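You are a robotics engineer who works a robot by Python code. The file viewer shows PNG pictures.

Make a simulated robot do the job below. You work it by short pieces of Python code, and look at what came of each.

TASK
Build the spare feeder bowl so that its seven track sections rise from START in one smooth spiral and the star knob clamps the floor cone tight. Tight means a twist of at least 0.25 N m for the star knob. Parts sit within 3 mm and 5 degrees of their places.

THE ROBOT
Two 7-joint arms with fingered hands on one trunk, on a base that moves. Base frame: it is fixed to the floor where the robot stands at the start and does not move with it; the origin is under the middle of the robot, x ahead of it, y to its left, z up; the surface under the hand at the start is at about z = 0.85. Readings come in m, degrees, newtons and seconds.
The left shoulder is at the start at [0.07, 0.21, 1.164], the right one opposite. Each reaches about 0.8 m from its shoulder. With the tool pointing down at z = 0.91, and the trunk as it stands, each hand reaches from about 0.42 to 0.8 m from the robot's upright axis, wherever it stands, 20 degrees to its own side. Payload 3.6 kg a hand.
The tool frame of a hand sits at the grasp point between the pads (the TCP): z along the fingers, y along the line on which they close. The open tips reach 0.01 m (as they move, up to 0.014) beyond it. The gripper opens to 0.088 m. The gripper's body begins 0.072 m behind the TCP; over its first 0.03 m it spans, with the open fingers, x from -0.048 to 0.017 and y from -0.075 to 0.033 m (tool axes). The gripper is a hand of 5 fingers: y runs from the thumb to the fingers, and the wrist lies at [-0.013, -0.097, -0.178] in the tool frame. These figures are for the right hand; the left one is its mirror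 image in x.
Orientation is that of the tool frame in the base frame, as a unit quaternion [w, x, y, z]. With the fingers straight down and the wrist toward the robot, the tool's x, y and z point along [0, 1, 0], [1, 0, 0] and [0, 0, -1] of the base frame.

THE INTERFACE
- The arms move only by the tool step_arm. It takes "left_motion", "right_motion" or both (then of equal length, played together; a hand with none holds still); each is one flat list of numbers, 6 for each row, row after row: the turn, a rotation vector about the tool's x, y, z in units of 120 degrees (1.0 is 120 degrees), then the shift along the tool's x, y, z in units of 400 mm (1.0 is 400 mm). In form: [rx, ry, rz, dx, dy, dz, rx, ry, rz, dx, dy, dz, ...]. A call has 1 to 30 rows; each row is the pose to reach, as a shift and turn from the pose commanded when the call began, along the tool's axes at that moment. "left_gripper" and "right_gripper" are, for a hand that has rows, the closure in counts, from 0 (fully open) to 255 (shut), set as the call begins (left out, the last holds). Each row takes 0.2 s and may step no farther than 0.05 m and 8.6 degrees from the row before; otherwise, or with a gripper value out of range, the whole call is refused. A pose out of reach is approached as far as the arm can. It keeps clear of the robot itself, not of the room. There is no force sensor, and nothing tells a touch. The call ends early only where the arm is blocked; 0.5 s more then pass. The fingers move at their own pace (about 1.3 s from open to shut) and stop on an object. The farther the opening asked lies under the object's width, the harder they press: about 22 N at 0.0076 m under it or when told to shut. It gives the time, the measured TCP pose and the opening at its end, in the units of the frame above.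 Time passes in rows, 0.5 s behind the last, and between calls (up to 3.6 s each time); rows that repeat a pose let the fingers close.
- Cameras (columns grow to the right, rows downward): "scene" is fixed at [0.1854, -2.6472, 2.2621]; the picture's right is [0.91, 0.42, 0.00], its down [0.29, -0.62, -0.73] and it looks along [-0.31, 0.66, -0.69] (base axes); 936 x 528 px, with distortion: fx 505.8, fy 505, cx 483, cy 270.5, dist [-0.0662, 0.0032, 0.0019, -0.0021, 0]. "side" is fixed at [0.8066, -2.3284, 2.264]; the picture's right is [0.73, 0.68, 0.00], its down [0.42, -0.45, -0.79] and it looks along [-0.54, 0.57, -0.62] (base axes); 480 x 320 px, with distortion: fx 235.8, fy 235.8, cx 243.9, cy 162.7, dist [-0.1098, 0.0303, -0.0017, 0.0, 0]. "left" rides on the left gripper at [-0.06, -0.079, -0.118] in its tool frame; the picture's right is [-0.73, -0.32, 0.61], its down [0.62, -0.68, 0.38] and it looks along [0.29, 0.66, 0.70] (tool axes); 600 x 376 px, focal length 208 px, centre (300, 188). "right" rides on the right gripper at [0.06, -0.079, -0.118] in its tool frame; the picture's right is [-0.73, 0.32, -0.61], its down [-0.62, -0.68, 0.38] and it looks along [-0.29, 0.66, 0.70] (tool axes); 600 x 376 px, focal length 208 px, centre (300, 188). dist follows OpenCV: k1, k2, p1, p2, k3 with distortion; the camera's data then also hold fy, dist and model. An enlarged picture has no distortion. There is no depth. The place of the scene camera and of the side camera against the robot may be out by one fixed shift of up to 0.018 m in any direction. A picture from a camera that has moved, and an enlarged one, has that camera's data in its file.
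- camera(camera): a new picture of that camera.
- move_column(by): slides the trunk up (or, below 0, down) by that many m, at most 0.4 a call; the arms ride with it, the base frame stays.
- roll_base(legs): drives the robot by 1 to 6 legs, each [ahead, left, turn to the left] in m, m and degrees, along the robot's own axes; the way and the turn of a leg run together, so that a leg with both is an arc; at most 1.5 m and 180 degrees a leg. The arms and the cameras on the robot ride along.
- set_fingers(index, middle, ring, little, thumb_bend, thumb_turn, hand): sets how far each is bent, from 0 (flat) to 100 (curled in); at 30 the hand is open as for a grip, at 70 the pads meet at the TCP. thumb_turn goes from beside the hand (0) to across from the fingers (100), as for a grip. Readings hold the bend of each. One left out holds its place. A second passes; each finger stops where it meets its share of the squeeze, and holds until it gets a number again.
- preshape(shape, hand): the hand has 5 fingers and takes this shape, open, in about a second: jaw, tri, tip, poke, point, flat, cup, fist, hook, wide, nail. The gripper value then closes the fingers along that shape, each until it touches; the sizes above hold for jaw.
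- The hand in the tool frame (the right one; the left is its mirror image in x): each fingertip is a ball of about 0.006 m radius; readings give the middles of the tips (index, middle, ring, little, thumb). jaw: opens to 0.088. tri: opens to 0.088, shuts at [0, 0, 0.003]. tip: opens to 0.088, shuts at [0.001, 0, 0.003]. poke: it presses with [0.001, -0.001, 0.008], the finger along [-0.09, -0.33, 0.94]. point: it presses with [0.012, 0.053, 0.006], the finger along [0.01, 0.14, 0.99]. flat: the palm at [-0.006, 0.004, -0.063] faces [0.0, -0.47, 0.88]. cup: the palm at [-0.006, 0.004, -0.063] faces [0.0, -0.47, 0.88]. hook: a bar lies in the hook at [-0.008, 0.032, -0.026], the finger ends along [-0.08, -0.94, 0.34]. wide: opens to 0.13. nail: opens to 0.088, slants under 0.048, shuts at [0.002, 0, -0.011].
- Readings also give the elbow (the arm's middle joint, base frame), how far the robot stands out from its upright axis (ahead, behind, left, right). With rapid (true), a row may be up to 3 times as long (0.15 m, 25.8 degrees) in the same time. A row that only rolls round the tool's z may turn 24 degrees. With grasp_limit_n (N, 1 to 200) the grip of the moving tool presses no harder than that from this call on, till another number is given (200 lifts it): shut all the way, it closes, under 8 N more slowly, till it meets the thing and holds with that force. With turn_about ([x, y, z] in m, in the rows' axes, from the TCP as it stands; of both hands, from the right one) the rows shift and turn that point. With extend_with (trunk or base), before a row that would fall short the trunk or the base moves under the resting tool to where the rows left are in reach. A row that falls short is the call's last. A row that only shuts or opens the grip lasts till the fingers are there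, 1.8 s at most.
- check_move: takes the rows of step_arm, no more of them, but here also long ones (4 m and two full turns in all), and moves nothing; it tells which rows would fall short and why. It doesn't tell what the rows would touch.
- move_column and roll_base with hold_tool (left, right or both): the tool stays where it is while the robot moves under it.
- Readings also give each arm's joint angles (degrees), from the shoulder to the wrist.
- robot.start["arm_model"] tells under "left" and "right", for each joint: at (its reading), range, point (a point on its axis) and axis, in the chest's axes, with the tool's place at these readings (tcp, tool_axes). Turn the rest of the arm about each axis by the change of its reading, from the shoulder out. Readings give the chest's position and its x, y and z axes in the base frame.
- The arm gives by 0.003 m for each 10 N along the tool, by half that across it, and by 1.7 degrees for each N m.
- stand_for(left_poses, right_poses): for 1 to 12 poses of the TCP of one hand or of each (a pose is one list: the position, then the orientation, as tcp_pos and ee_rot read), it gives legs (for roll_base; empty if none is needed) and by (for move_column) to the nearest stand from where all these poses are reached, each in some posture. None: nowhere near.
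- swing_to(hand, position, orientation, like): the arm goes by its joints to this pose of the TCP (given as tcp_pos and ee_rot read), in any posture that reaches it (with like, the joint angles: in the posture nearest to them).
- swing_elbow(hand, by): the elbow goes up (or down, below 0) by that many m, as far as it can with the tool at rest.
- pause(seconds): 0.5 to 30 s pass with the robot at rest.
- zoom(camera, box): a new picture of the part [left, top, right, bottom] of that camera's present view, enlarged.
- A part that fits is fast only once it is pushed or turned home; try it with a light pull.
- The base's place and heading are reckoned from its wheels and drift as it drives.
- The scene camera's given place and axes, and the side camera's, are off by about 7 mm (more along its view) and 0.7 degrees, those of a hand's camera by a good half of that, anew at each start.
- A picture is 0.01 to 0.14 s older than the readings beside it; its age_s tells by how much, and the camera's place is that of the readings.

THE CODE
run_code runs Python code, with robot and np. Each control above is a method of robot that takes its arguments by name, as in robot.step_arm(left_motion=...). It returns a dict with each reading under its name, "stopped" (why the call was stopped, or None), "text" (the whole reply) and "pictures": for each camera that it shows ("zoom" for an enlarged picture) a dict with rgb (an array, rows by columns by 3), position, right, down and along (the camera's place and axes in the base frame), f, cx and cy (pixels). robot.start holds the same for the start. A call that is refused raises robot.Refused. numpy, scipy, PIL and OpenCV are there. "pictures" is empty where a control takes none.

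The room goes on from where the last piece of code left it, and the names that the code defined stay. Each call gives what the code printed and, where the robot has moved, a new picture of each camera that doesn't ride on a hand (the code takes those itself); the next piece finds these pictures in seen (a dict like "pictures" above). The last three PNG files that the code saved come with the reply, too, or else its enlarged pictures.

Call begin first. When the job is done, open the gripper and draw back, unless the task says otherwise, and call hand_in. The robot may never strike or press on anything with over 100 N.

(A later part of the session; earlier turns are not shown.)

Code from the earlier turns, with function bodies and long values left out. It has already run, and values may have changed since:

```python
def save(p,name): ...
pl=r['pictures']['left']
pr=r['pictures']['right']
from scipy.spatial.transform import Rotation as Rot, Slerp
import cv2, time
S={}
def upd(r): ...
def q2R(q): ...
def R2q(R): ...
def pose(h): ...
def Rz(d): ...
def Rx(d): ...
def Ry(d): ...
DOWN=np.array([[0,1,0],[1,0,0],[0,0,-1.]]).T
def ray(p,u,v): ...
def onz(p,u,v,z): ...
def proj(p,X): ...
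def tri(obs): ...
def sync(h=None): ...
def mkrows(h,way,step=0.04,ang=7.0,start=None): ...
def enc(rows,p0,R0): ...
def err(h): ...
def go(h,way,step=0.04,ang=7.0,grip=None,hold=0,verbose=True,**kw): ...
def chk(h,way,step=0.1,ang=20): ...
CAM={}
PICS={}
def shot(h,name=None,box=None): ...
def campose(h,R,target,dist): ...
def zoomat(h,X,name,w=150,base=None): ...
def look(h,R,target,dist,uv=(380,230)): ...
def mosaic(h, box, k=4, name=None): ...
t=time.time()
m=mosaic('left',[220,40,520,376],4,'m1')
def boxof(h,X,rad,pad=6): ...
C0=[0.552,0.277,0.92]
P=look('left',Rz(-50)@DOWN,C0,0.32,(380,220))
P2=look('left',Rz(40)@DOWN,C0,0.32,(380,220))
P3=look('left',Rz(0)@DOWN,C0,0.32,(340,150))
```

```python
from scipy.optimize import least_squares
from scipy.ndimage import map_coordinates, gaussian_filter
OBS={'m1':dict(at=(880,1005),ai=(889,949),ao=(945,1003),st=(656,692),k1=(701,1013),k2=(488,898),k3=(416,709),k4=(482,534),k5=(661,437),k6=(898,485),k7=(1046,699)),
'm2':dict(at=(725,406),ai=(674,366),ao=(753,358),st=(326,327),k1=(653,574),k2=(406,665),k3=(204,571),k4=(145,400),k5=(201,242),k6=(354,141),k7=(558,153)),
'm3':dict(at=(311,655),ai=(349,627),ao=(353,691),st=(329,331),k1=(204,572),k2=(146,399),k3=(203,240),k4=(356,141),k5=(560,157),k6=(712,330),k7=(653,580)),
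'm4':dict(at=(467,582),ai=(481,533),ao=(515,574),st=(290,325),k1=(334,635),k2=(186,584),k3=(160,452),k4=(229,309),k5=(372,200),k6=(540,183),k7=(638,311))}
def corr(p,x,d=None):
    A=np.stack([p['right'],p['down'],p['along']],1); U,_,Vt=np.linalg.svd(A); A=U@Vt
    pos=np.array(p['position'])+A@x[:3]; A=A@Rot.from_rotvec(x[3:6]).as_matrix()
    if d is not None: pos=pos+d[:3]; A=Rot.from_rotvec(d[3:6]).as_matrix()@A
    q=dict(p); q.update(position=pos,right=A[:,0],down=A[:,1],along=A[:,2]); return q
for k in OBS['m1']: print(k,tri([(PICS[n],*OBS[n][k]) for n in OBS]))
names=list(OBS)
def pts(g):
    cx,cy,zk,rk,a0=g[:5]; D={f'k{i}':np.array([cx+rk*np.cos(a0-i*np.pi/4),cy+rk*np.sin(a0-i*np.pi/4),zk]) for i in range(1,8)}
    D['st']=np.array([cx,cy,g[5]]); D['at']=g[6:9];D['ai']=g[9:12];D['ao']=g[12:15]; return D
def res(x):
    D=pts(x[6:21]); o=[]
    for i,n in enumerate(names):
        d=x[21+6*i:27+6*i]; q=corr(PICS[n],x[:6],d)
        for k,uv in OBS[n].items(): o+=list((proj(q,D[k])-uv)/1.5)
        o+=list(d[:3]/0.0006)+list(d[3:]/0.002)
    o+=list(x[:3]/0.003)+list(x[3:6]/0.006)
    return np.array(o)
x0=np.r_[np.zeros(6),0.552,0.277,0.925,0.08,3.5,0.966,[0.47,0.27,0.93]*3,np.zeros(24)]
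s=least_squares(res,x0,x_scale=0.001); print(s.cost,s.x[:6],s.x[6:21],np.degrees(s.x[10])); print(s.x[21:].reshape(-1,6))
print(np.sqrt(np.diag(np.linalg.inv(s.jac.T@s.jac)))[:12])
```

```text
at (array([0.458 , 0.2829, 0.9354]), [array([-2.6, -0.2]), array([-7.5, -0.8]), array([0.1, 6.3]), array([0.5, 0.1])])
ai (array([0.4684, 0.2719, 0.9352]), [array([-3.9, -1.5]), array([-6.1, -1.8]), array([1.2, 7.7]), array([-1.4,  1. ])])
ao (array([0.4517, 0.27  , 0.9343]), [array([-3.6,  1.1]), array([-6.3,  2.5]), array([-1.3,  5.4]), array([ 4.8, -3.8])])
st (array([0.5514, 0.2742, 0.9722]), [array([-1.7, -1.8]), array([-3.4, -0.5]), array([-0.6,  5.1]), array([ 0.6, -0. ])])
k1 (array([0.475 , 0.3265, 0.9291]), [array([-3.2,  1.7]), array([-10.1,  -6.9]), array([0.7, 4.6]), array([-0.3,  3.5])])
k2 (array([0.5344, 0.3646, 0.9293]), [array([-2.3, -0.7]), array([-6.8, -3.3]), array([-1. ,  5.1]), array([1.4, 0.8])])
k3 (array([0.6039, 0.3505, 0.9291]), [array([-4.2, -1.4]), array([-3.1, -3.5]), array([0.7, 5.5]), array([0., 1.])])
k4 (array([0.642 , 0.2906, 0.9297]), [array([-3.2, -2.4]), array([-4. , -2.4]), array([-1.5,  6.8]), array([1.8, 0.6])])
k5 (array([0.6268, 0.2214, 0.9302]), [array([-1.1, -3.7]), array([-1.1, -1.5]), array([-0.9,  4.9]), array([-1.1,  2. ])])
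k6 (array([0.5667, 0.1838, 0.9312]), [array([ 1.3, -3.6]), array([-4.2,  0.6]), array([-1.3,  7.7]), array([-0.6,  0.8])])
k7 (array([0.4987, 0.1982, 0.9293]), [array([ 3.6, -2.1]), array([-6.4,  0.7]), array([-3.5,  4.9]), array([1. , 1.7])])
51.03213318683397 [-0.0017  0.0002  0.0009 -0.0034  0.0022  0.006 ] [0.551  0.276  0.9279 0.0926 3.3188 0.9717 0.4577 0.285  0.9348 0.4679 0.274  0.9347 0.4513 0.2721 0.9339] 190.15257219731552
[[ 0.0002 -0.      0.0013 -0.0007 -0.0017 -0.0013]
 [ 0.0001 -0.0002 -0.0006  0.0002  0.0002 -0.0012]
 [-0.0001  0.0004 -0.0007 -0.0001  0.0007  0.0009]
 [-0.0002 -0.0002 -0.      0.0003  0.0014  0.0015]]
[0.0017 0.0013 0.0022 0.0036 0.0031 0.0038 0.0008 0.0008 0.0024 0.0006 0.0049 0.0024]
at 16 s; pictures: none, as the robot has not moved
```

```python
HE={'left':s.x[:6].copy(),'right':np.zeros(6)}
def C(n):
    p=PICS[n]; return corr(p,HE[p.get('hand','left')])
print('START inner hi',tri([(C('m1'),807,955),(C('m2'),643,429),(C('m3'),295,591),(C('m4'),416,560)]))
print('START inner lo',tri([(C('m1'),970,812),(C('m2'),599,241),(C('m3'),497,597),(C('m4'),558,407)]))
print('wall top lo',tri([(C('m1'),1150,876),(C('m2'),706,155),(C('m3'),553,720),(C('m4'),664,388)]))
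print('wall top hi',tri([(C('m1'),877,1098),(C('m3'),243,689),(C('m4'),431,624)]))
for n,uvs in dict(m1=[(369,710),(740,377),(1157,760),(780,1096)],m2=[(107,420),(470,88),(460,752)]).items():
    for uv in uvs:
        X=onz(C(n),*uv,0.922); print(n,np.hypot(*(X[:2]-[0.551,0.276])))
go('left',(np.array([0.45,0.36,1.10]),DOWN))
P=look('left',Rz(20)@Ry(30)@DOWN,[0.45,0.47,0.88],0.36,(380,220)); print(P[0]); chk('left',P)
go('left',P); shot('left','d1'); mosaic('left',[250,60,600,376],4,'n1')
```

```text
START inner hi (array([0.4752, 0.2925, 0.9345]), [array([-1.8, -0.5]), array([1.5, 0.2]), array([0.5, 0.6]), array([-0.1, -0.8])])
START inner lo (array([0.4856, 0.2349, 0.9343]), [array([-1. , -3.1]), array([ 0.8, -1.5]), array([-1.9,  0.7]), array([-0.3,  1.5])])
wall top lo (array([0.4588, 0.2178, 0.95  ]), [array([-3.5, -3.9]), array([ 1.8, -0.8]), array([-0.9,  2.6]), array([-0.6, -0. ])])
wall top hi (array([0.4444, 0.2979, 0.952 ]), [array([ 0.1, -1.6]), array([-0.3,  0.9]), array([-0.7,  0.3])])
m1 0.1143626008191598
m1 0.11307032143458093
m1 0.11412015248982631
m1 0.11501371116931405
m2 0.11540893174433921
m2 0.11370767541322861
m2 0.1144828374728487
left at [0.4497 0.3617 1.0987] err mm [-0.3  1.7 -1.3] deg [0.2 0.2 0.2] w 0.0 J [128.0, 90.3, -125.7, 126.0, 67.6, -62.8, 41.2]
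[0.4875 0.5122 1.0937]
every row is in reach
left fingertips at the last pose, as now bent (base frame): [[0.568, 0.532, 1.071], [0.566, 0.552, 1.064], [0.555, 0.567, 1.07], [0.538, 0.581, 1.089], [0.558, 0.503, 1.104]]
left at [0.488  0.5145 1.092 ] err mm [ 0.5  2.3 -1.7] deg [ 0.2  0.2 -0.2] w 0.0 J [116.5, 68.8, -123.0, 70.1, 99.1, -79.0, 18.2]
at 19 s; pictures: scene, side, d1.png, n1.png
```

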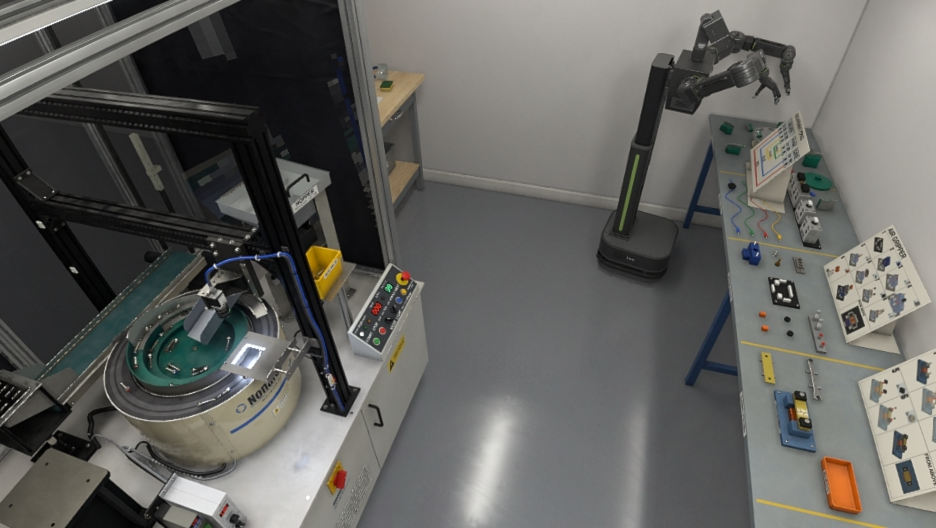

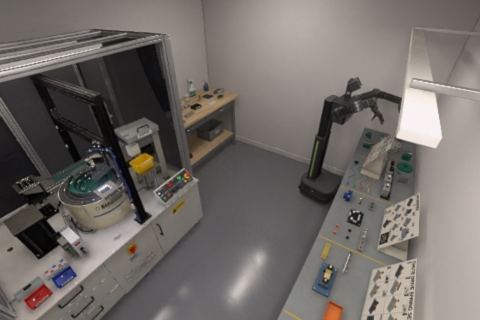

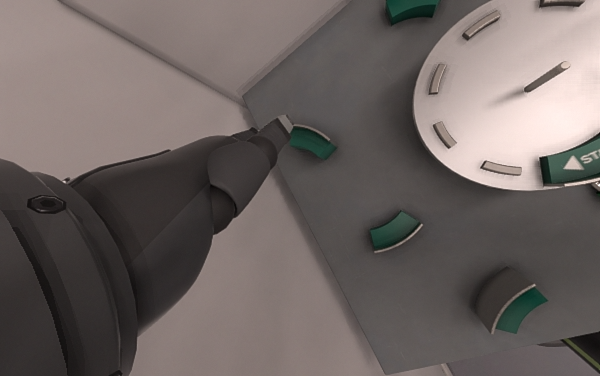

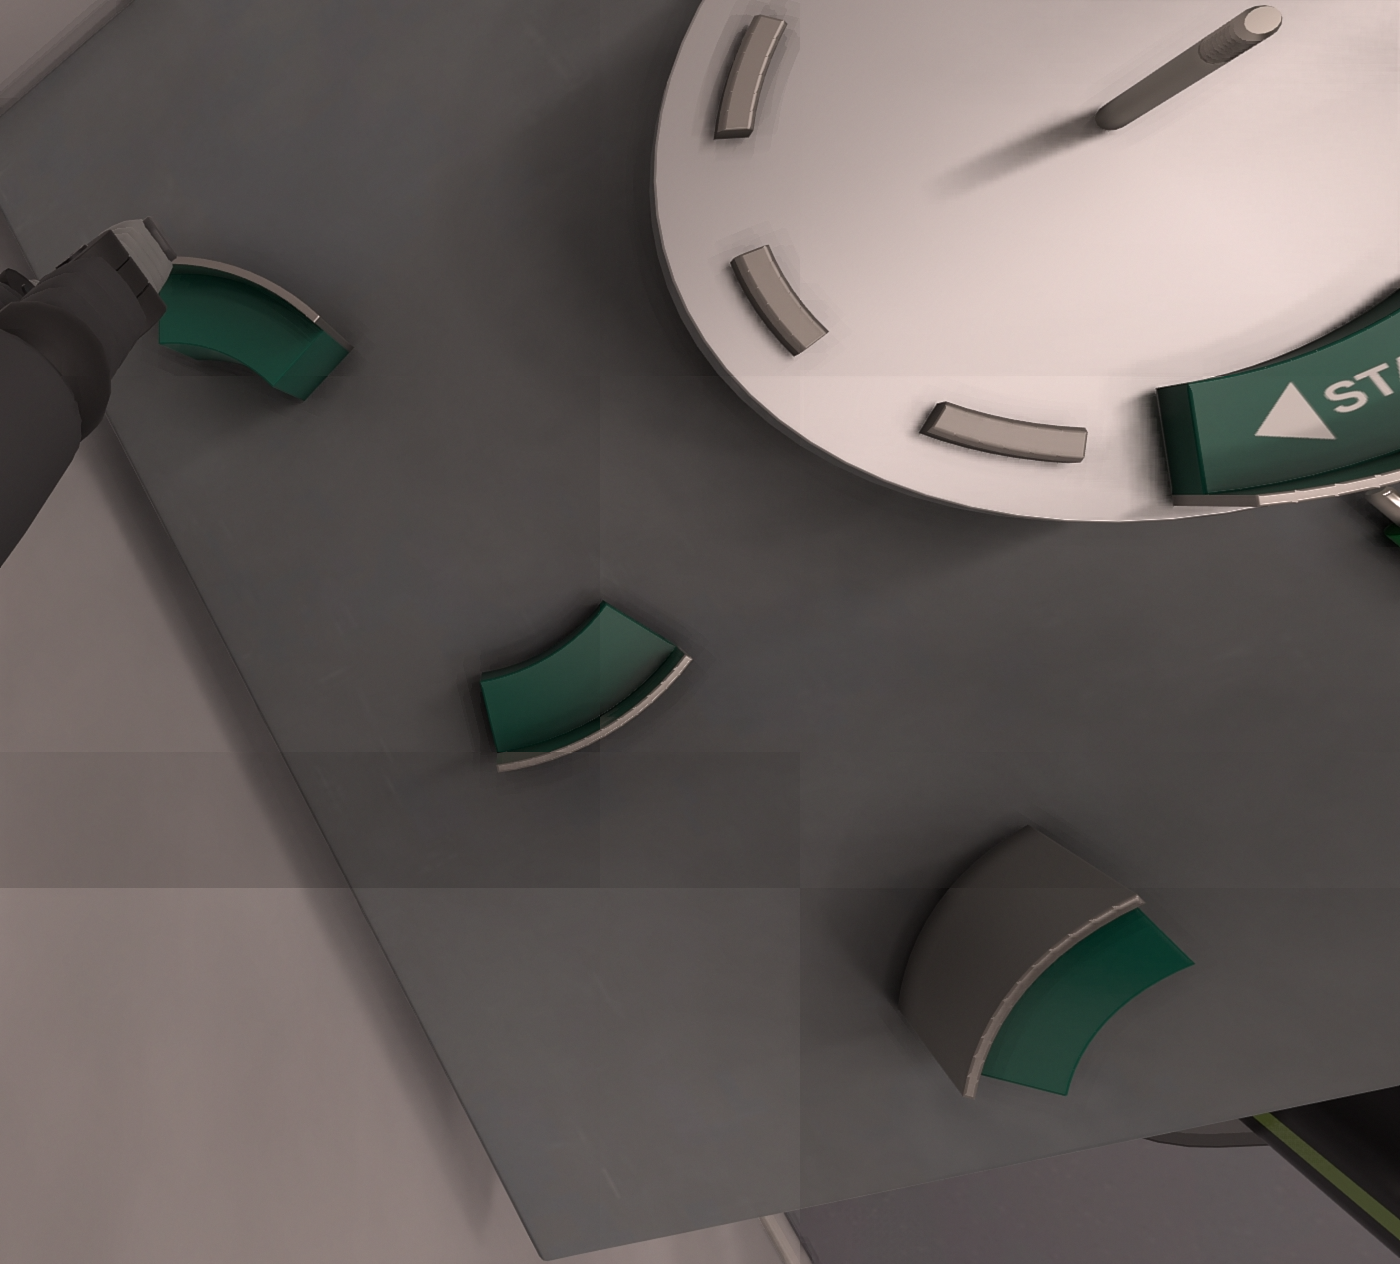

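```python
P=look('left',Rz(45)@Ry(10)@DOWN,[0.48,0.49,0.88],0.36,(370,190)); print(P[0]); chk('left',P)
go('left',P); shot('left','d2'); mosaic('left',[250,30,600,376],4,'n2')
```

```text
[0.3976 0.4708 1.0851]
left hand would fall short: row 2 (row 2: joint 6 at its end (1 is at the shoulder); short by 0.036 m and 12.0 degrees; another posture of the arm reaches the last pose; with extend_with the robot looks for a place from which the rows are in reach)
left fingertips at the last pose, as now bent (base frame): [[0.464, 0.524, 1.092], [0.456, 0.543, 1.086], [0.439, 0.551, 1.091], [0.413, 0.553, 1.105], [0.461, 0.487, 1.116]]
!! None [0.0335 0.0174 0.0007] [-3.827   5.9259 -8.5669]
clock: 19.9
left_tcp_pos: [0.4311, 0.4882, 1.0858]
left_ee_rot: [-0.074, 0.445, 0.883, -0.128]
left_grip_width: 0.0
left_shape: flat
left_bend: [0.0, 0.0, 0.0, 1.0, 70.0, 0.0]
left_fingertips: [[-0.0096, 0.0812, -0.0217], [0.0094, 0.0884, -0.0167], [0.0275, 0.0819, -0.0209], [0.0456, 0.0625, -0.0309], [-0.0339, 0.0474, -0.0397]]
left_joint angles: [124.6, 89.5, -121.6, 104.6, 74.6, -81.0, 52.2]
left_elbow: [0.1006, 0.5158, 1.2711]
left hand out of reach, approached as far as the arm can: row 4 (row 4: joint 6 at its end (1 is at the shoulder); short by 0.015 m and 5.0 degrees)
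right_tcp_pos: [0.4053, -0.0573, 1.2449]
right_ee_rot: [0.0, 0.707, 0.707, -0.001]
right_grip_width: 0.0876
right_shape: jaw
right_bend: [30.0, 30.0, 30.0, 30.0, 30.0, 97.0]
right_fingertips: [[0.0042, 0.0496, 0.0021], [-0.0088, 0.0502, 0.0035], [-0.0231, 0.0502, 0.0], [-0.036, 0.0481, -0.0161], [-0.0004, -0.0497, 0.0018]]
right_joint angles: [134.4, 34.7, -101.3, 127.7, -89.4, 80.7, -87.6]
right_elbow: [0.264, -0.3616, 1.4489]
left joints allow a turn about the tool's z of: [90.0, 0.0]
trunk travel left (down, up): [-0.803, 0.137]
robot x, y, heading: [0.0002, -0.0003, 0.1]
stands out: [0.513, 0.267, 0.576, 0.425]
chest position: [0.003, 0.0019, 1.2673]
chest axes: [[1.0, -0.0001, -0.0019], [0.0001, 1.0, -0.0012], [0.0019, 0.0012, 1.0]]
at 20 s; pictures: scene, side, d2.png, n2.png
```

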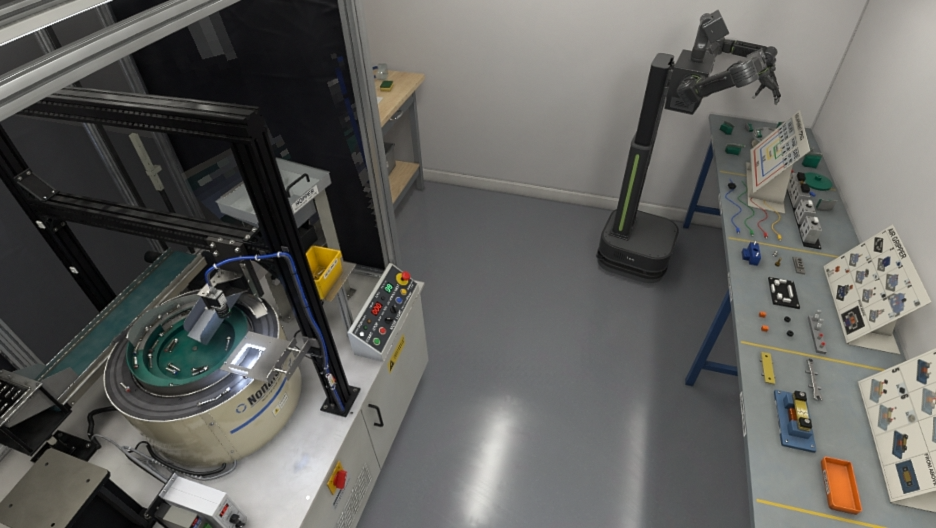

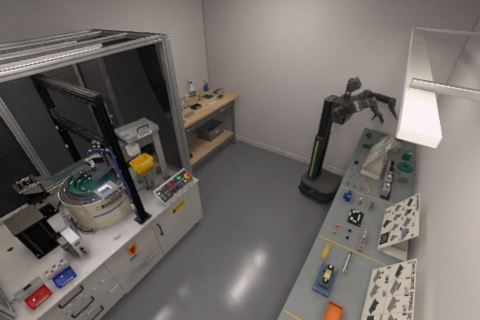

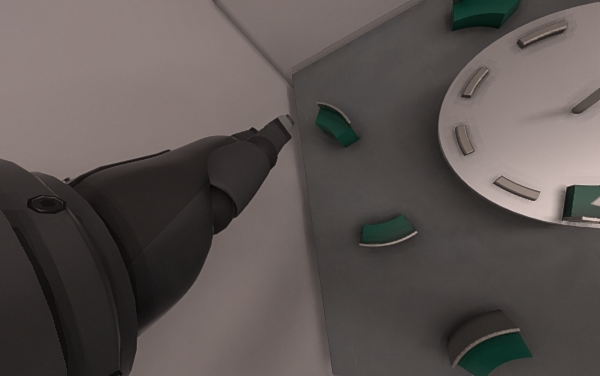

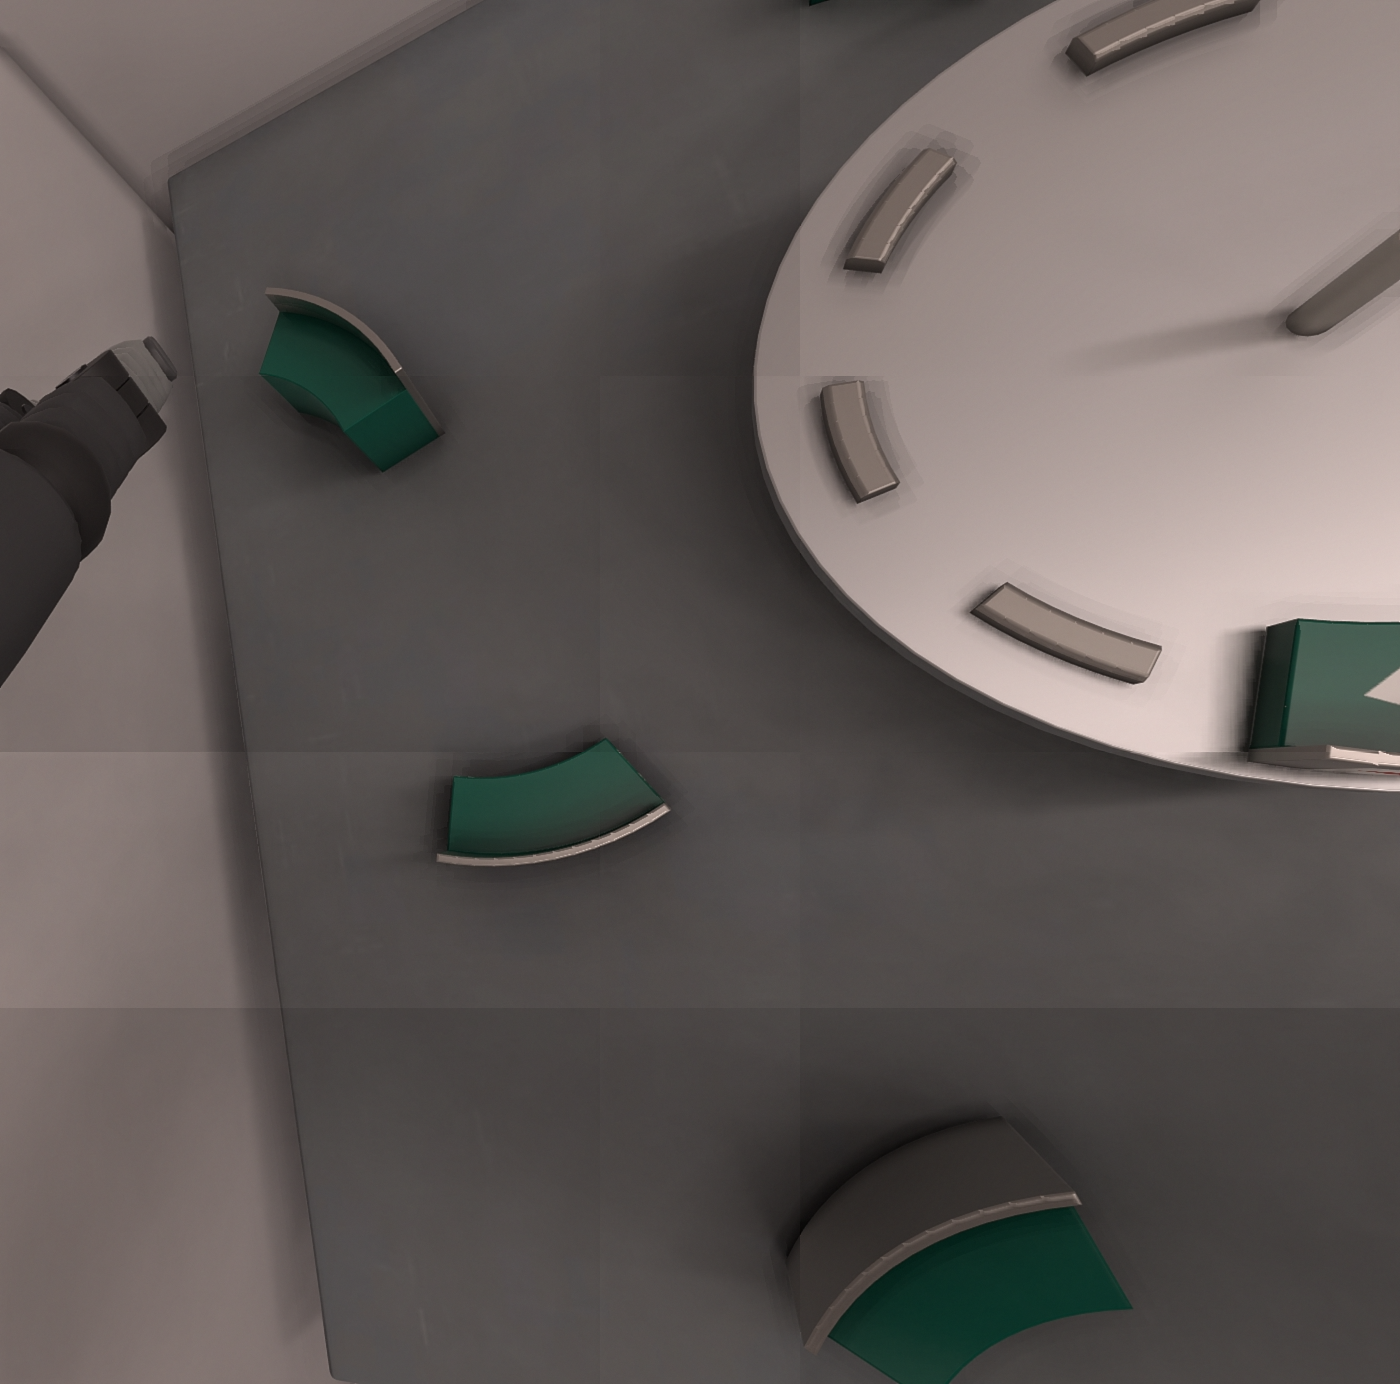

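```python
go('left',(np.array([0.50,0.42,1.10]),DOWN))
P=(np.array([0.66,0.33,1.10]),Rz(-25)@Ry(10)@DOWN); chk('left',P)
go('left',P); shot('left','d3'); mosaic('left',[250,0,560,300],4,'n3')
```

```text
left at [0.4993 0.4197 1.1007] err mm [-0.7 -0.3  0.7] deg [-0.1 -0.1  0. ] w 0.0 J [120.1, 85.8, -119.4, 108.7, 76.0, -55.9, 27.4]
every row is in reach
left fingertips at the last pose, as now bent (base frame): [[0.731, 0.285, 1.107], [0.745, 0.299, 1.102], [0.747, 0.318, 1.106], [0.74, 0.342, 1.12], [0.694, 0.275, 1.132]]
left at [0.6618 0.3284 1.1011] err mm [ 1.8 -1.6  1.1] deg [-0.1 -0.   0.1] w 0.0 J [104.1, 41.2, -113.6, 54.9, 114.3, -58.4, -16.6]
at 24 s; pictures: scene, side, d3.png, n3.png
```

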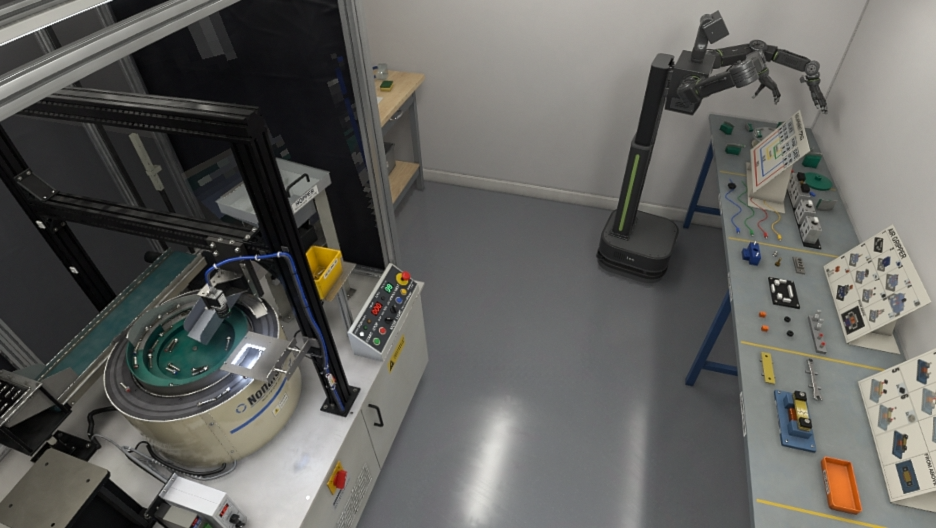

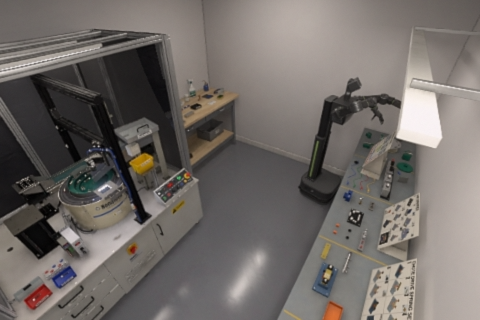

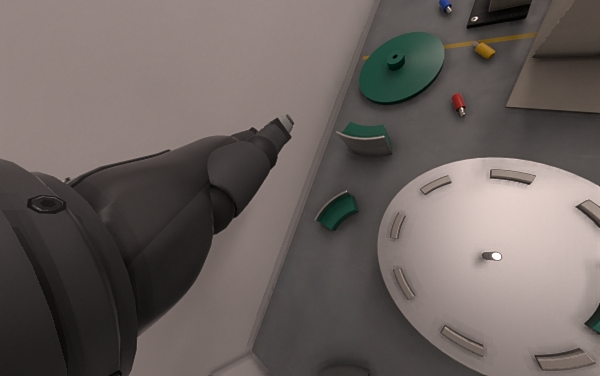

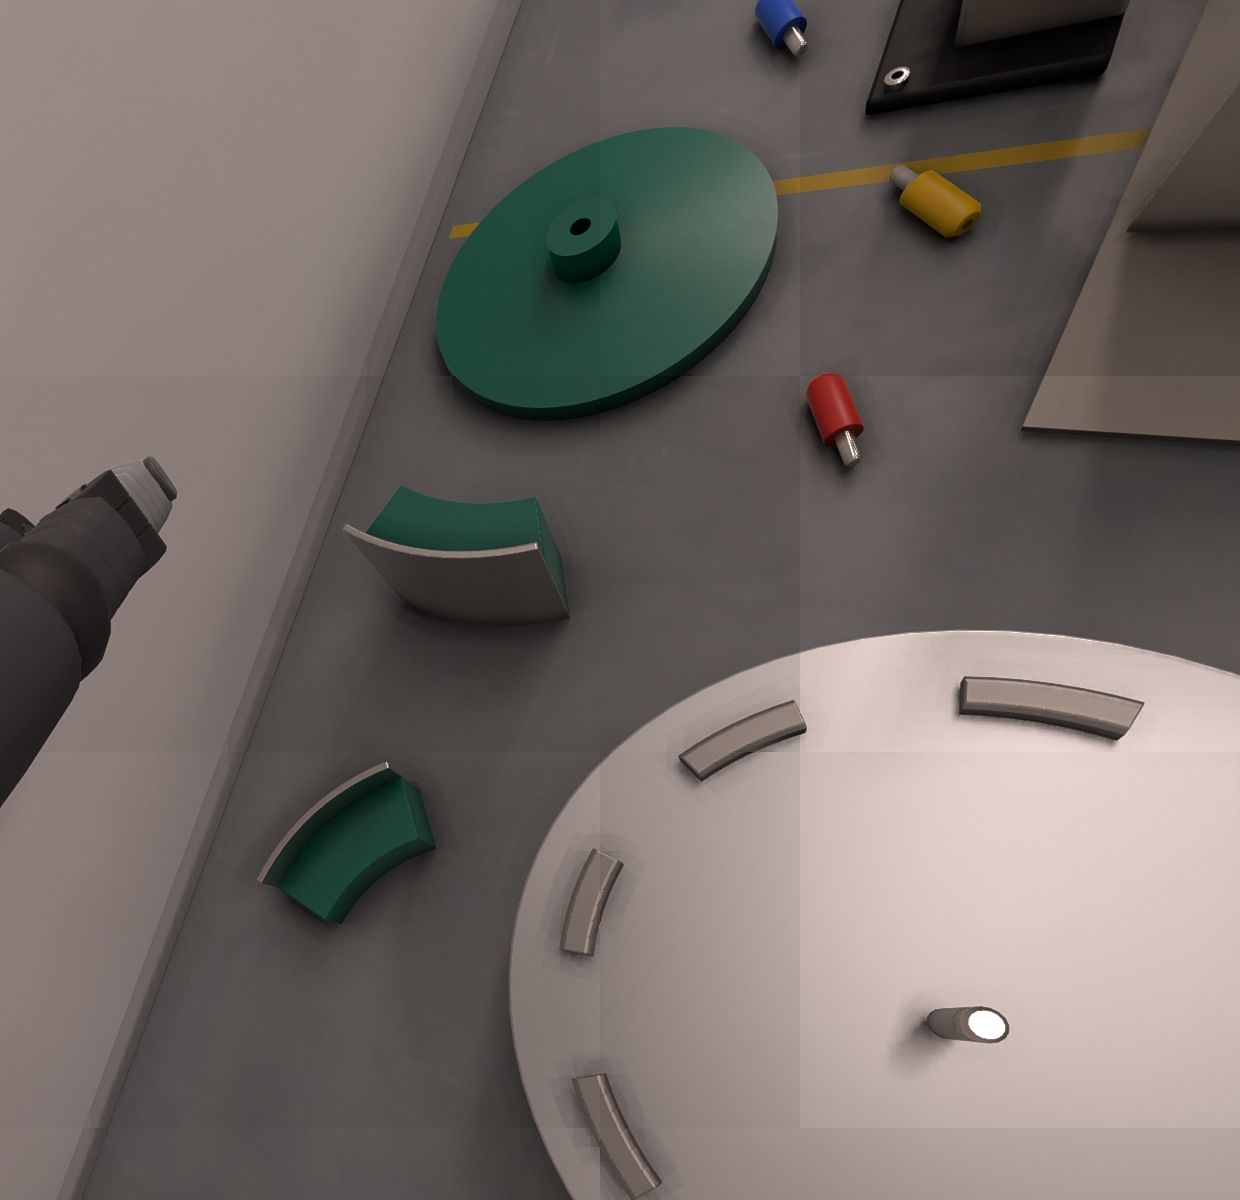

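```python
P=(np.array([0.40,0.30,1.08]),Rz(-40)@Ry(10)@DOWN); chk('left',[(np.array([0.52,0.33,1.10]),Rz(-30)@Ry(10)@DOWN),P])
go('left',[(np.array([0.52,0.33,1.10]),Rz(-30)@Ry(10)@DOWN),P]); shot('left','d4'); mosaic('left',boxof('left',[0.36,0.13,0.86],0.08),4,'n4')
shot('right','d5'); mosaic('right',boxof('right',[0.36,0.13,0.86],0.08),4,'n5')
save(PICS['n4'],'n4.png')
```

```text
every row is in reach
left fingertips at the last pose, as now bent (base frame): [[0.457, 0.238, 1.087], [0.475, 0.248, 1.082], [0.481, 0.265, 1.086], [0.481, 0.291, 1.1], [0.419, 0.238, 1.112]]
left at [0.401  0.299  1.0784] err mm [ 1.  -1.  -1.6] deg [-0.3 -0.1  0.3] w 0.0 J [118.1, 86.6, -118.2, 127.3, 90.9, -61.6, 0.5]
at 26 s; pictures: scene, side, d5.png, n5.png, n4.png
```

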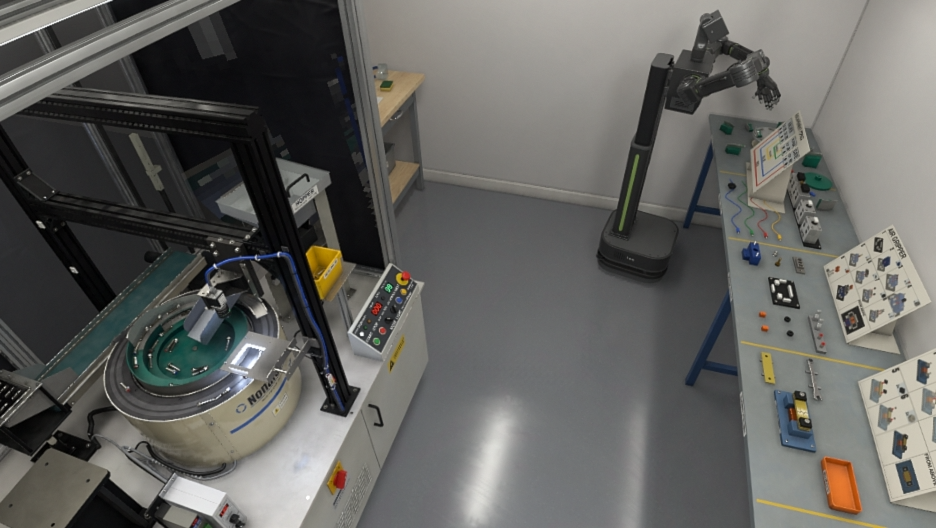

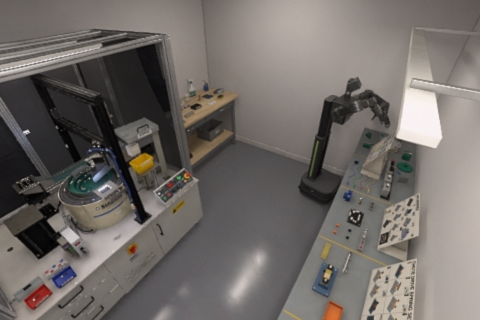

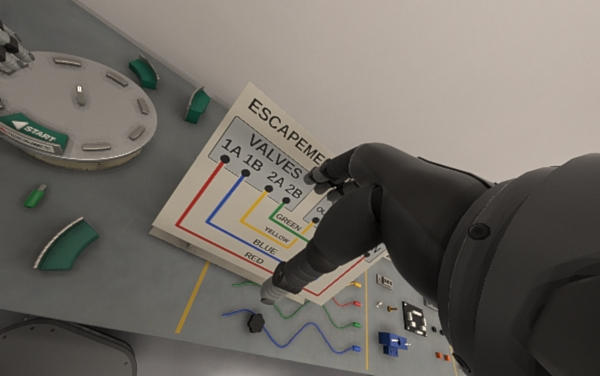

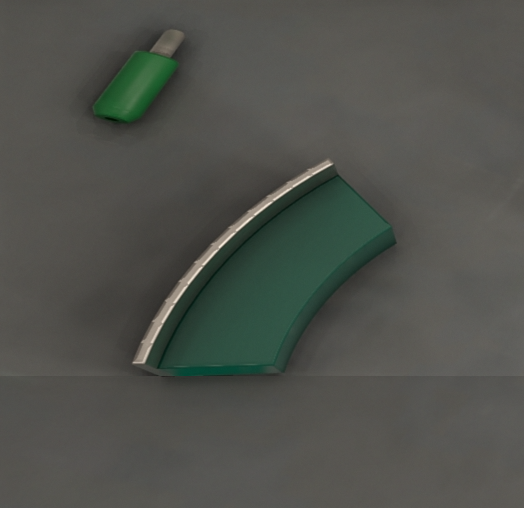

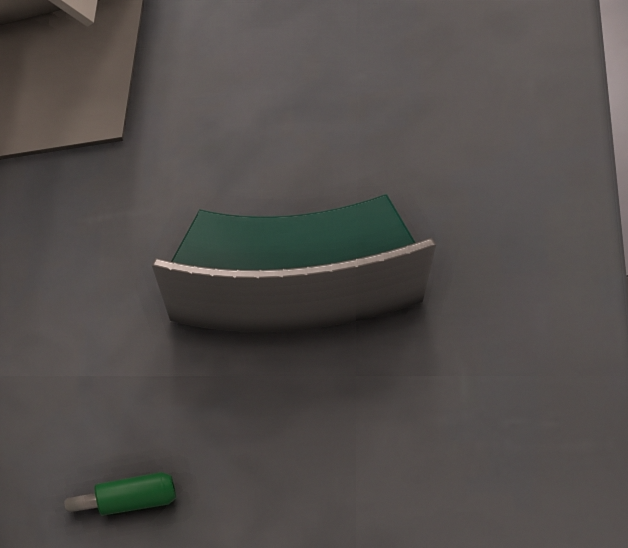

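```python
SO={'A':{'n1':dict(Rit=(481,683),Rwt=(499,768),Lit=(605,604),Lwt=(689,658)),'n2':dict(Rit=(454,778),Rwt=(438,858),Lit=(605,740),Lwt=(668,807)),'m1':dict(Rit=(421,1291),Lit=(517,1180),Lib=(524,1166),Lwt=(584,1247))},
'B':{'n1':dict(Rwt=(317,319),Rwb=(352,349),Rib=(303,401),Rit=(273,384),Lit=(159,340)),'n2':dict(Rwt=(400,370),Rwb=(445,432),Rib=(384,471),Rit=(343,429),Lwt=(267,291),Lit=(260,373)),'m1':dict(Rwt=(171,947),Rwb=(260,921),Rib=(234,976),Rit=(162,1001),Lwt=(50,901),Lit=(81,964))},
'C':{'n1':dict(Rwt=(1141,899),Rwb=(1033,825),Rit=(1194,964),Lwt=(969,1096),Lwb=(897,1003),Lit=(1067,1095)),'n2':dict(Rwt=(1078,1198),Rwb=(1003,1118),Rit=(1133,1308),Lwt=(812,1350),Lwb=(787,1257))},
'D':{'n4':dict(Rwt=(155,262),Rwb=(170,319),Rit=(199,210),Lwt=(433,242),Lwb=(423,298),Lit=(387,195)),'n5':dict(Rwt=(331,160),Rit=(391,225),Rib=(396,241),Lwt=(137,363),Lit=(276,365),Lib=(282,373))},
'E':{'n3':dict(Rwt=(388,765),Rit=(418,838),Rib=(435,846),Lwt=(261,880),Lit=(326,920),Lib=(341,922)),'m1':dict(Rwt=(402,374),Rit=(408,452),Rib=(426,466),Lwt=(266,443),Lit=(309,494),Lib=(326,505))},
'F':{'n3':dict(Rwt=(344,527),Rit=(402,487),Lwt=(536,546),Lwb=(569,617),Lit=(537,498)),'m1':dict(Rwt=(446,120),Rit=(521,96),Lwt=(597,200),Lwb=(629,291),Lit=(632,151),Lib=(653,226)),'m4':dict(Rwt=(254,34),Rit=(319,14),Lwt=(355,60),Lit=(396,34),Lib=(440,119))}}
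RM=0.0926
def secpt(k,G,hL,hR):
    ri,ro,half,hw=G; a=half if k[0]=='L' else -half; h=hL if k[0]=='L' else hR
    r,z={'it':(ri,h),'ib':(ri,0),'wt':(ro-0.0015,h+hw),'wb':(ro,0),'ot':(ro-0.003,h),'ob':(ro-0.003,0)}[k[1:]]
    return np.array([r*np.cos(a)-RM,r*np.sin(a),z])
init=dict(A=(0.47,0.51,120),B=(0.6,0.54,-60),C=(0.33,0.42,20),D=(0.36,0.12,100),E=(0.75,0.32,0),F=(0.77,0.18,120))
views=sorted({n for o in SO.values() for n in o}|set(OBS))
def res(x,show=False):
    he={'left':x[:6],'right':x[6:12]}; D=pts(x[12:27]); G=x[27:31]; zt=x[31]; o=[]
    cams={}
    for i,n in enumerate(views):
        d=x[62+6*i:68+6*i]; cams[n]=corr(PICS[n],he[PICS[n]['hand']],d); o+=list(d[:3]/0.0007)+list(d[3:]/0.002)
    for n in OBS:
        for k,uv in OBS[n].items(): o+=list((proj(cams[n],D[k])-uv)/1.5)
    for j,sn in enumerate(SO):
        px,py,yaw,hL,hR=x[32+5*j:37+5*j]
        for n,ob in SO[sn].items():
            for k,uv in ob.items():
                e=proj(cams[n],[px,py,zt]+Rz(np.degrees(yaw))@secpt(k,G,hL,hR))-uv; o+=list(e/1.5)
                if show and np.linalg.norm(e)>3: print(sn,n,k,e)
    o+=list(x[:3]/0.003)+list(x[3:6]/0.006)+list(x[6:9]/0.003)+list(x[9:12]/0.006)
    return np.array(o)
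x0=np.r_[s.x[:6],np.zeros(6),s.x[6:21],0.0775,0.111,0.385,0.016,0.85,np.concatenate([[a,b,np.radians(c),0.03,0.035] for a,b,c in init.values()]),np.zeros(6*len(views))]
s2=least_squares(res,x0,x_scale=0.001,loss='soft_l1',f_scale=2); x=s2.x; res(x,True)
print(s2.cost,'HE',x[:12],'\nplate',x[12:18],np.degrees(x[16]),'\nG',x[27:31],np.degrees(x[29]),'zt',x[31])
for j,sn in enumerate(SO):
    v=x[32+5*j:37+5*j]; print(sn,v[:2],np.degrees(v[2]).round(1),v[3:]*1000)
```

```text
D n5 Lit [-3.1371  0.4175]
74.65728985042631 HE [-0.0014  0.0002  0.0035 -0.0047  0.005   0.0046 -0.0008  0.0012 -0.0019 -0.0014 -0.001  -0.0009] 
plate [0.5515 0.2758 0.927  0.0921 3.3202 0.9707] 190.23185679562033 
G [0.0775 0.1101 0.3834 0.0158] 21.96970291053223 zt 0.8515235920199582
A [0.4222 0.463 ] 196.4 [12.113  19.5195]
B [0.6107 0.5394] -42.0 [47.0984 53.6903]
C [0.2996 0.3583] 43.7 [34.0686 39.2487]
D [0.36   0.1169] 98.5 [23.2839 31.7736]
E [0.7537 0.32  ] -22.5 [17.7893 23.3277]
F [0.7635 0.1798] 102.0 [53.1203 59.9039]
at 26 s; pictures: none, as the robot has not moved
```

```python
HE={'left':x[:6].copy(),'right':x[6:12].copy()}
SEC={sn:x[32+5*j:37+5*j].copy() for j,sn in enumerate(SO)}
PC=x[12:14].copy(); A0=np.degrees(x[16]); ZT=x[31]; GEO=x[27:31].copy()
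go('left',(np.array([0.42,0.42,1.05]),DOWN))
upd(robot.preshape(shape='tri',hand='left'))
def grip(h,g,n=1,**kw):
    r=upd(robot.step_arm(**{h+'_motion':[0.0]*6*n,h+'_gripper':int(g)},**kw))
    print(g,'w',S[h+'_grip_width'],S[h+'_bend'],S[h+'_fingertips'],r['stopped']); return r
print(S['left_fingertips'])
for g in(60,100,130,160):
    grip('left',g)
mosaic('left',[200,130,400,330],4,'t1')
for g in(255,):
    grip('left',g)
mosaic('left',[200,130,400,330],4,'t2')
```

```text
!! stopped in row 4 (left hand): the arm was blocked; the commanded pose is now the measured one [-0.0125 -0.0803  0.0201] [  2.0459   6.6287 -26.7601]
clock: 27.2
left_tcp_pos: [0.4075, 0.3397, 1.0701]
left_ee_rot: [-0.053, 0.85, 0.523, -0.028]
left_grip_width: 0.0
left_shape: flat
left_bend: [0.0, 0.0, 0.0, 1.0, 70.0, 0.0]
left_fingertips: [[-0.0096, 0.0812, -0.0217], [0.0094, 0.0884, -0.0167], [0.0275, 0.0819, -0.0209], [0.0456, 0.0625, -0.0309], [-0.0339, 0.0474, -0.0397]]
left_joint angles: [116.5, 93.2, -117.4, 126.3, 84.0, -60.1, 7.5]
left_elbow: [0.0848, 0.5191, 1.2609]
right_tcp_pos: [0.4067, -0.0584, 1.2463]
right_ee_rot: [0.0, 0.707, 0.707, -0.001]
right_grip_width: 0.0876
right_shape: jaw
right_bend: [30.0, 30.0, 30.0, 30.0, 30.0, 97.0]
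right_fingertips: [[0.0042, 0.0496, 0.0021], [-0.0088, 0.0502, 0.0035], [-0.0231, 0.0502, 0.0], [-0.036, 0.0481, -0.0161], [-0.0004, -0.0497, 0.0018]]
right_joint angles: [134.4, 34.6, -101.2, 127.7, -89.4, 80.7, -87.6]
right_elbow: [0.2636, -0.3602, 1.4504]
left joints allow a turn about the tool's z of: [80.0, -50.0]
trunk travel left (down, up): [-0.803, 0.137]
robot x, y, heading: [0.0002, -0.0003, 0.1]
stands out: [0.504, 0.267, 0.585, 0.425]
chest position: [0.0022, -0.0006, 1.2681]
chest axes: [[1.0, 0.0001, -0.002], [-0.0001, 1.0, -0.0009], [0.002, 0.0009, 1.0]]
stopped in row 4 (left hand): the arm was blocked; the commanded pose is now the measured one
[[-0.0077, 0.0528, 0.0008], [0.0089, 0.0524, 0.004], [0.0203, -0.0063, -0.044], [0.031, -0.0072, -0.0457], [-0.0081, -0.0424, 0.0033]]
60 w 0.0677 [39.0, 40.0, 95.0, 96.0, 40.0, 99.0] [[-0.0069, 0.0391, 0.0044], [0.0074, 0.0391, 0.0043], [0.0211, -0.0054, -0.0476], [0.0316, -0.0072, -0.0517], [-0.0001, -0.0403, 0.003]] None
100 w 0.0541 [45.0, 46.0, 95.0, 96.0, 46.0, 100.0] [[-0.0069, 0.0329, 0.0038], [0.0074, 0.0327, 0.0029], [0.0206, -0.0053, -0.0466], [0.0304, -0.0071, -0.052], [-0.0003, -0.0329, 0.0033]] None
130 w 0.043 [50.0, 50.0, 95.0, 96.0, 51.0, 100.0] [[-0.0072, 0.0284, 0.0025], [0.007, 0.0284, 0.0028], [0.0206, -0.0053, -0.0466], [0.0307, -0.0059, -0.0517], [-0.0008, -0.0288, 0.0028]] None
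160 w 0.0323 [55.0, 55.0, 95.0, 96.0, 55.0, 100.0] [[-0.0075, 0.0217, 0.0032], [0.0075, 0.0218, 0.0036], [0.0206, -0.0053, -0.0466], [0.0301, -0.007, -0.0518], [-0.0002, -0.0238, 0.002]] None
255 w 0.0 [70.0, 72.0, 96.0, 97.0, 72.0, 100.0] [[-0.0044, 0.0036, 0.0031], [0.0075, 0.0001, 0.0021], [0.0213, -0.0063, -0.0477], [0.0297, -0.0063, -0.0534], [0.0008, -0.0031, 0.001]] None
at 35 s; pictures: scene, side, t1.png, t2.png
```

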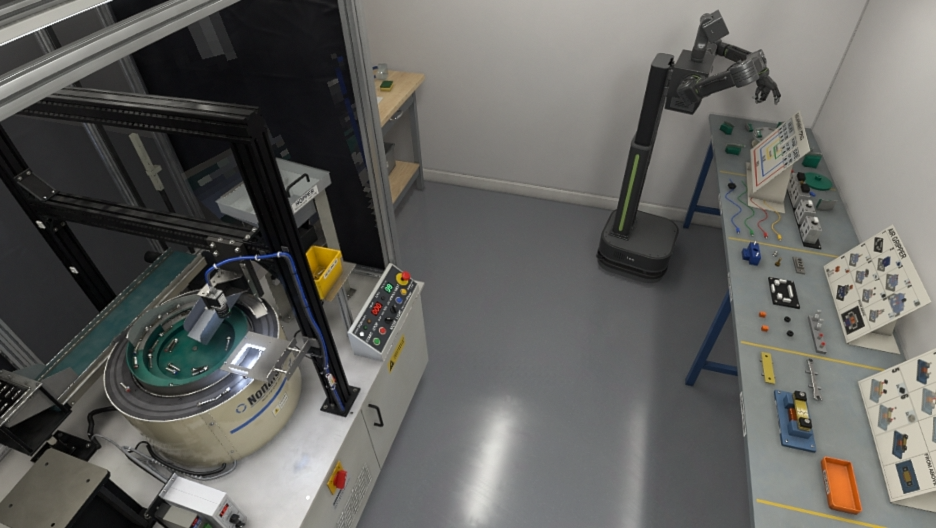

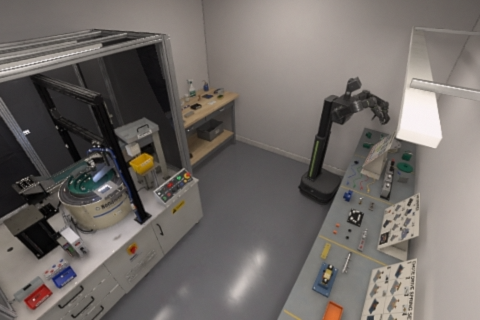

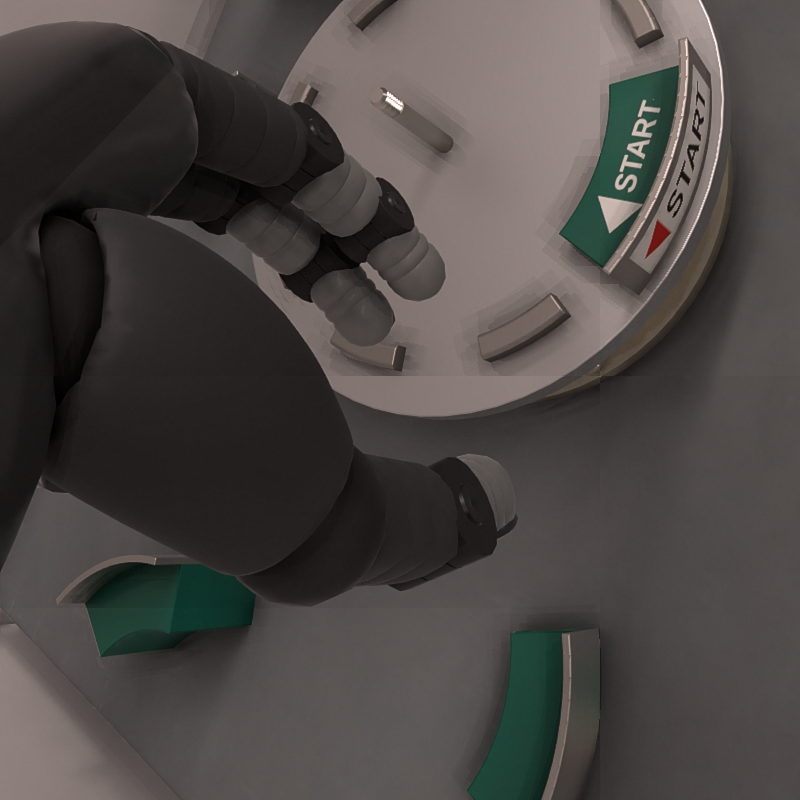

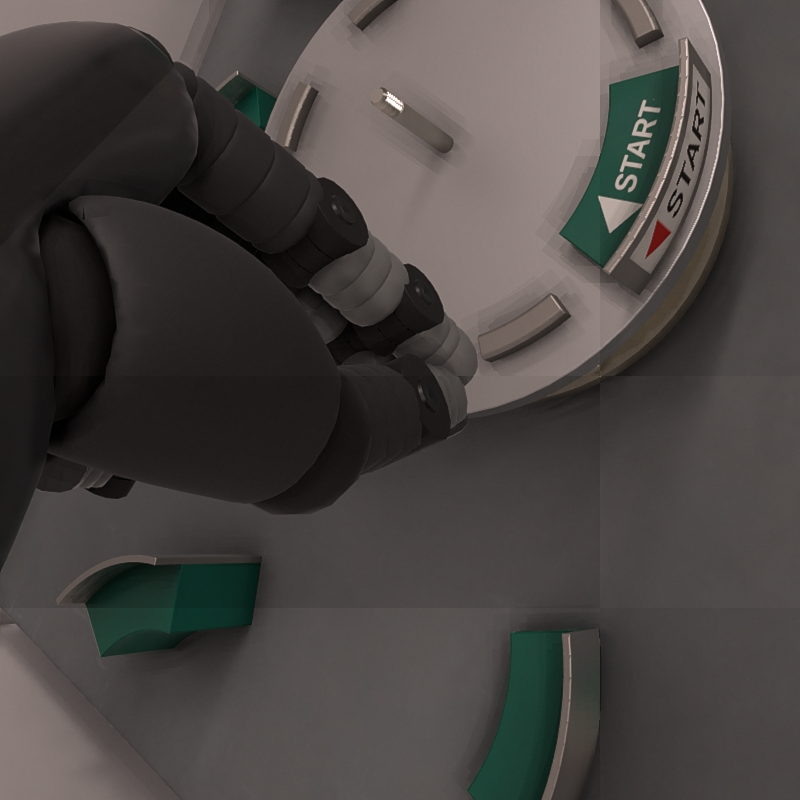

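```python
print('near-left corner',onz(C('n1'),545,1259,ZT),'front edge',onz(C('n1'),1399,1084,ZT))
print('far-left corner',onz(C('n2'),168,180,ZT),'left edge',onz(C('n2'),330,1370,ZT),'back edge',onz(C('n2'),480,0,ZT),onz(C('n3'),522,0,ZT),onz(C('n3'),83,1199,ZT))
sc=robot.start['pictures']['scene']
zz=shot('scene','zs',[560,0,900,300]); 
for uv in [(430,178),(600,207),(700,226)]:
    K=np.array([[505.8,0,483],[0,505,270.5],[0,0,1]]); u=cv2.undistortPoints(np.array([[uv]],float),K,np.array([-0.0662,0.0032,0.0019,-0.0021,0]),P=K)[0,0]
    print(uv,onz(sc,*u,0.0))
print('sign top',tri([(pr,292,10),(PICS['d5'],249,81)]))
zz=shot('side','zs2',[290,60,430,170]); 
```

```text
near-left corner [0.19   0.5545 0.8515] front edge [0.2399 0.2724 0.8515]
far-left corner [0.7762 0.6608 0.8515] left edge [0.1887 0.5565 0.8515] back edge [0.8103 0.482  0.8515] [ 0.9249 -0.1553  0.8515] [0.7963 0.5528 0.8515]
(430, 178) [-1.6882  0.3393  0.    ]
(600, 207) [-0.3272  0.5404  0.    ]
(700, 226) [0.4049 0.6336 0.    ]
sign top (array([0.5908, 0.0606, 1.1792]), [array([-0.7, -0.7]), array([0.6, 0.4])])
at 35 s; pictures: zs.png, zs2.png
```

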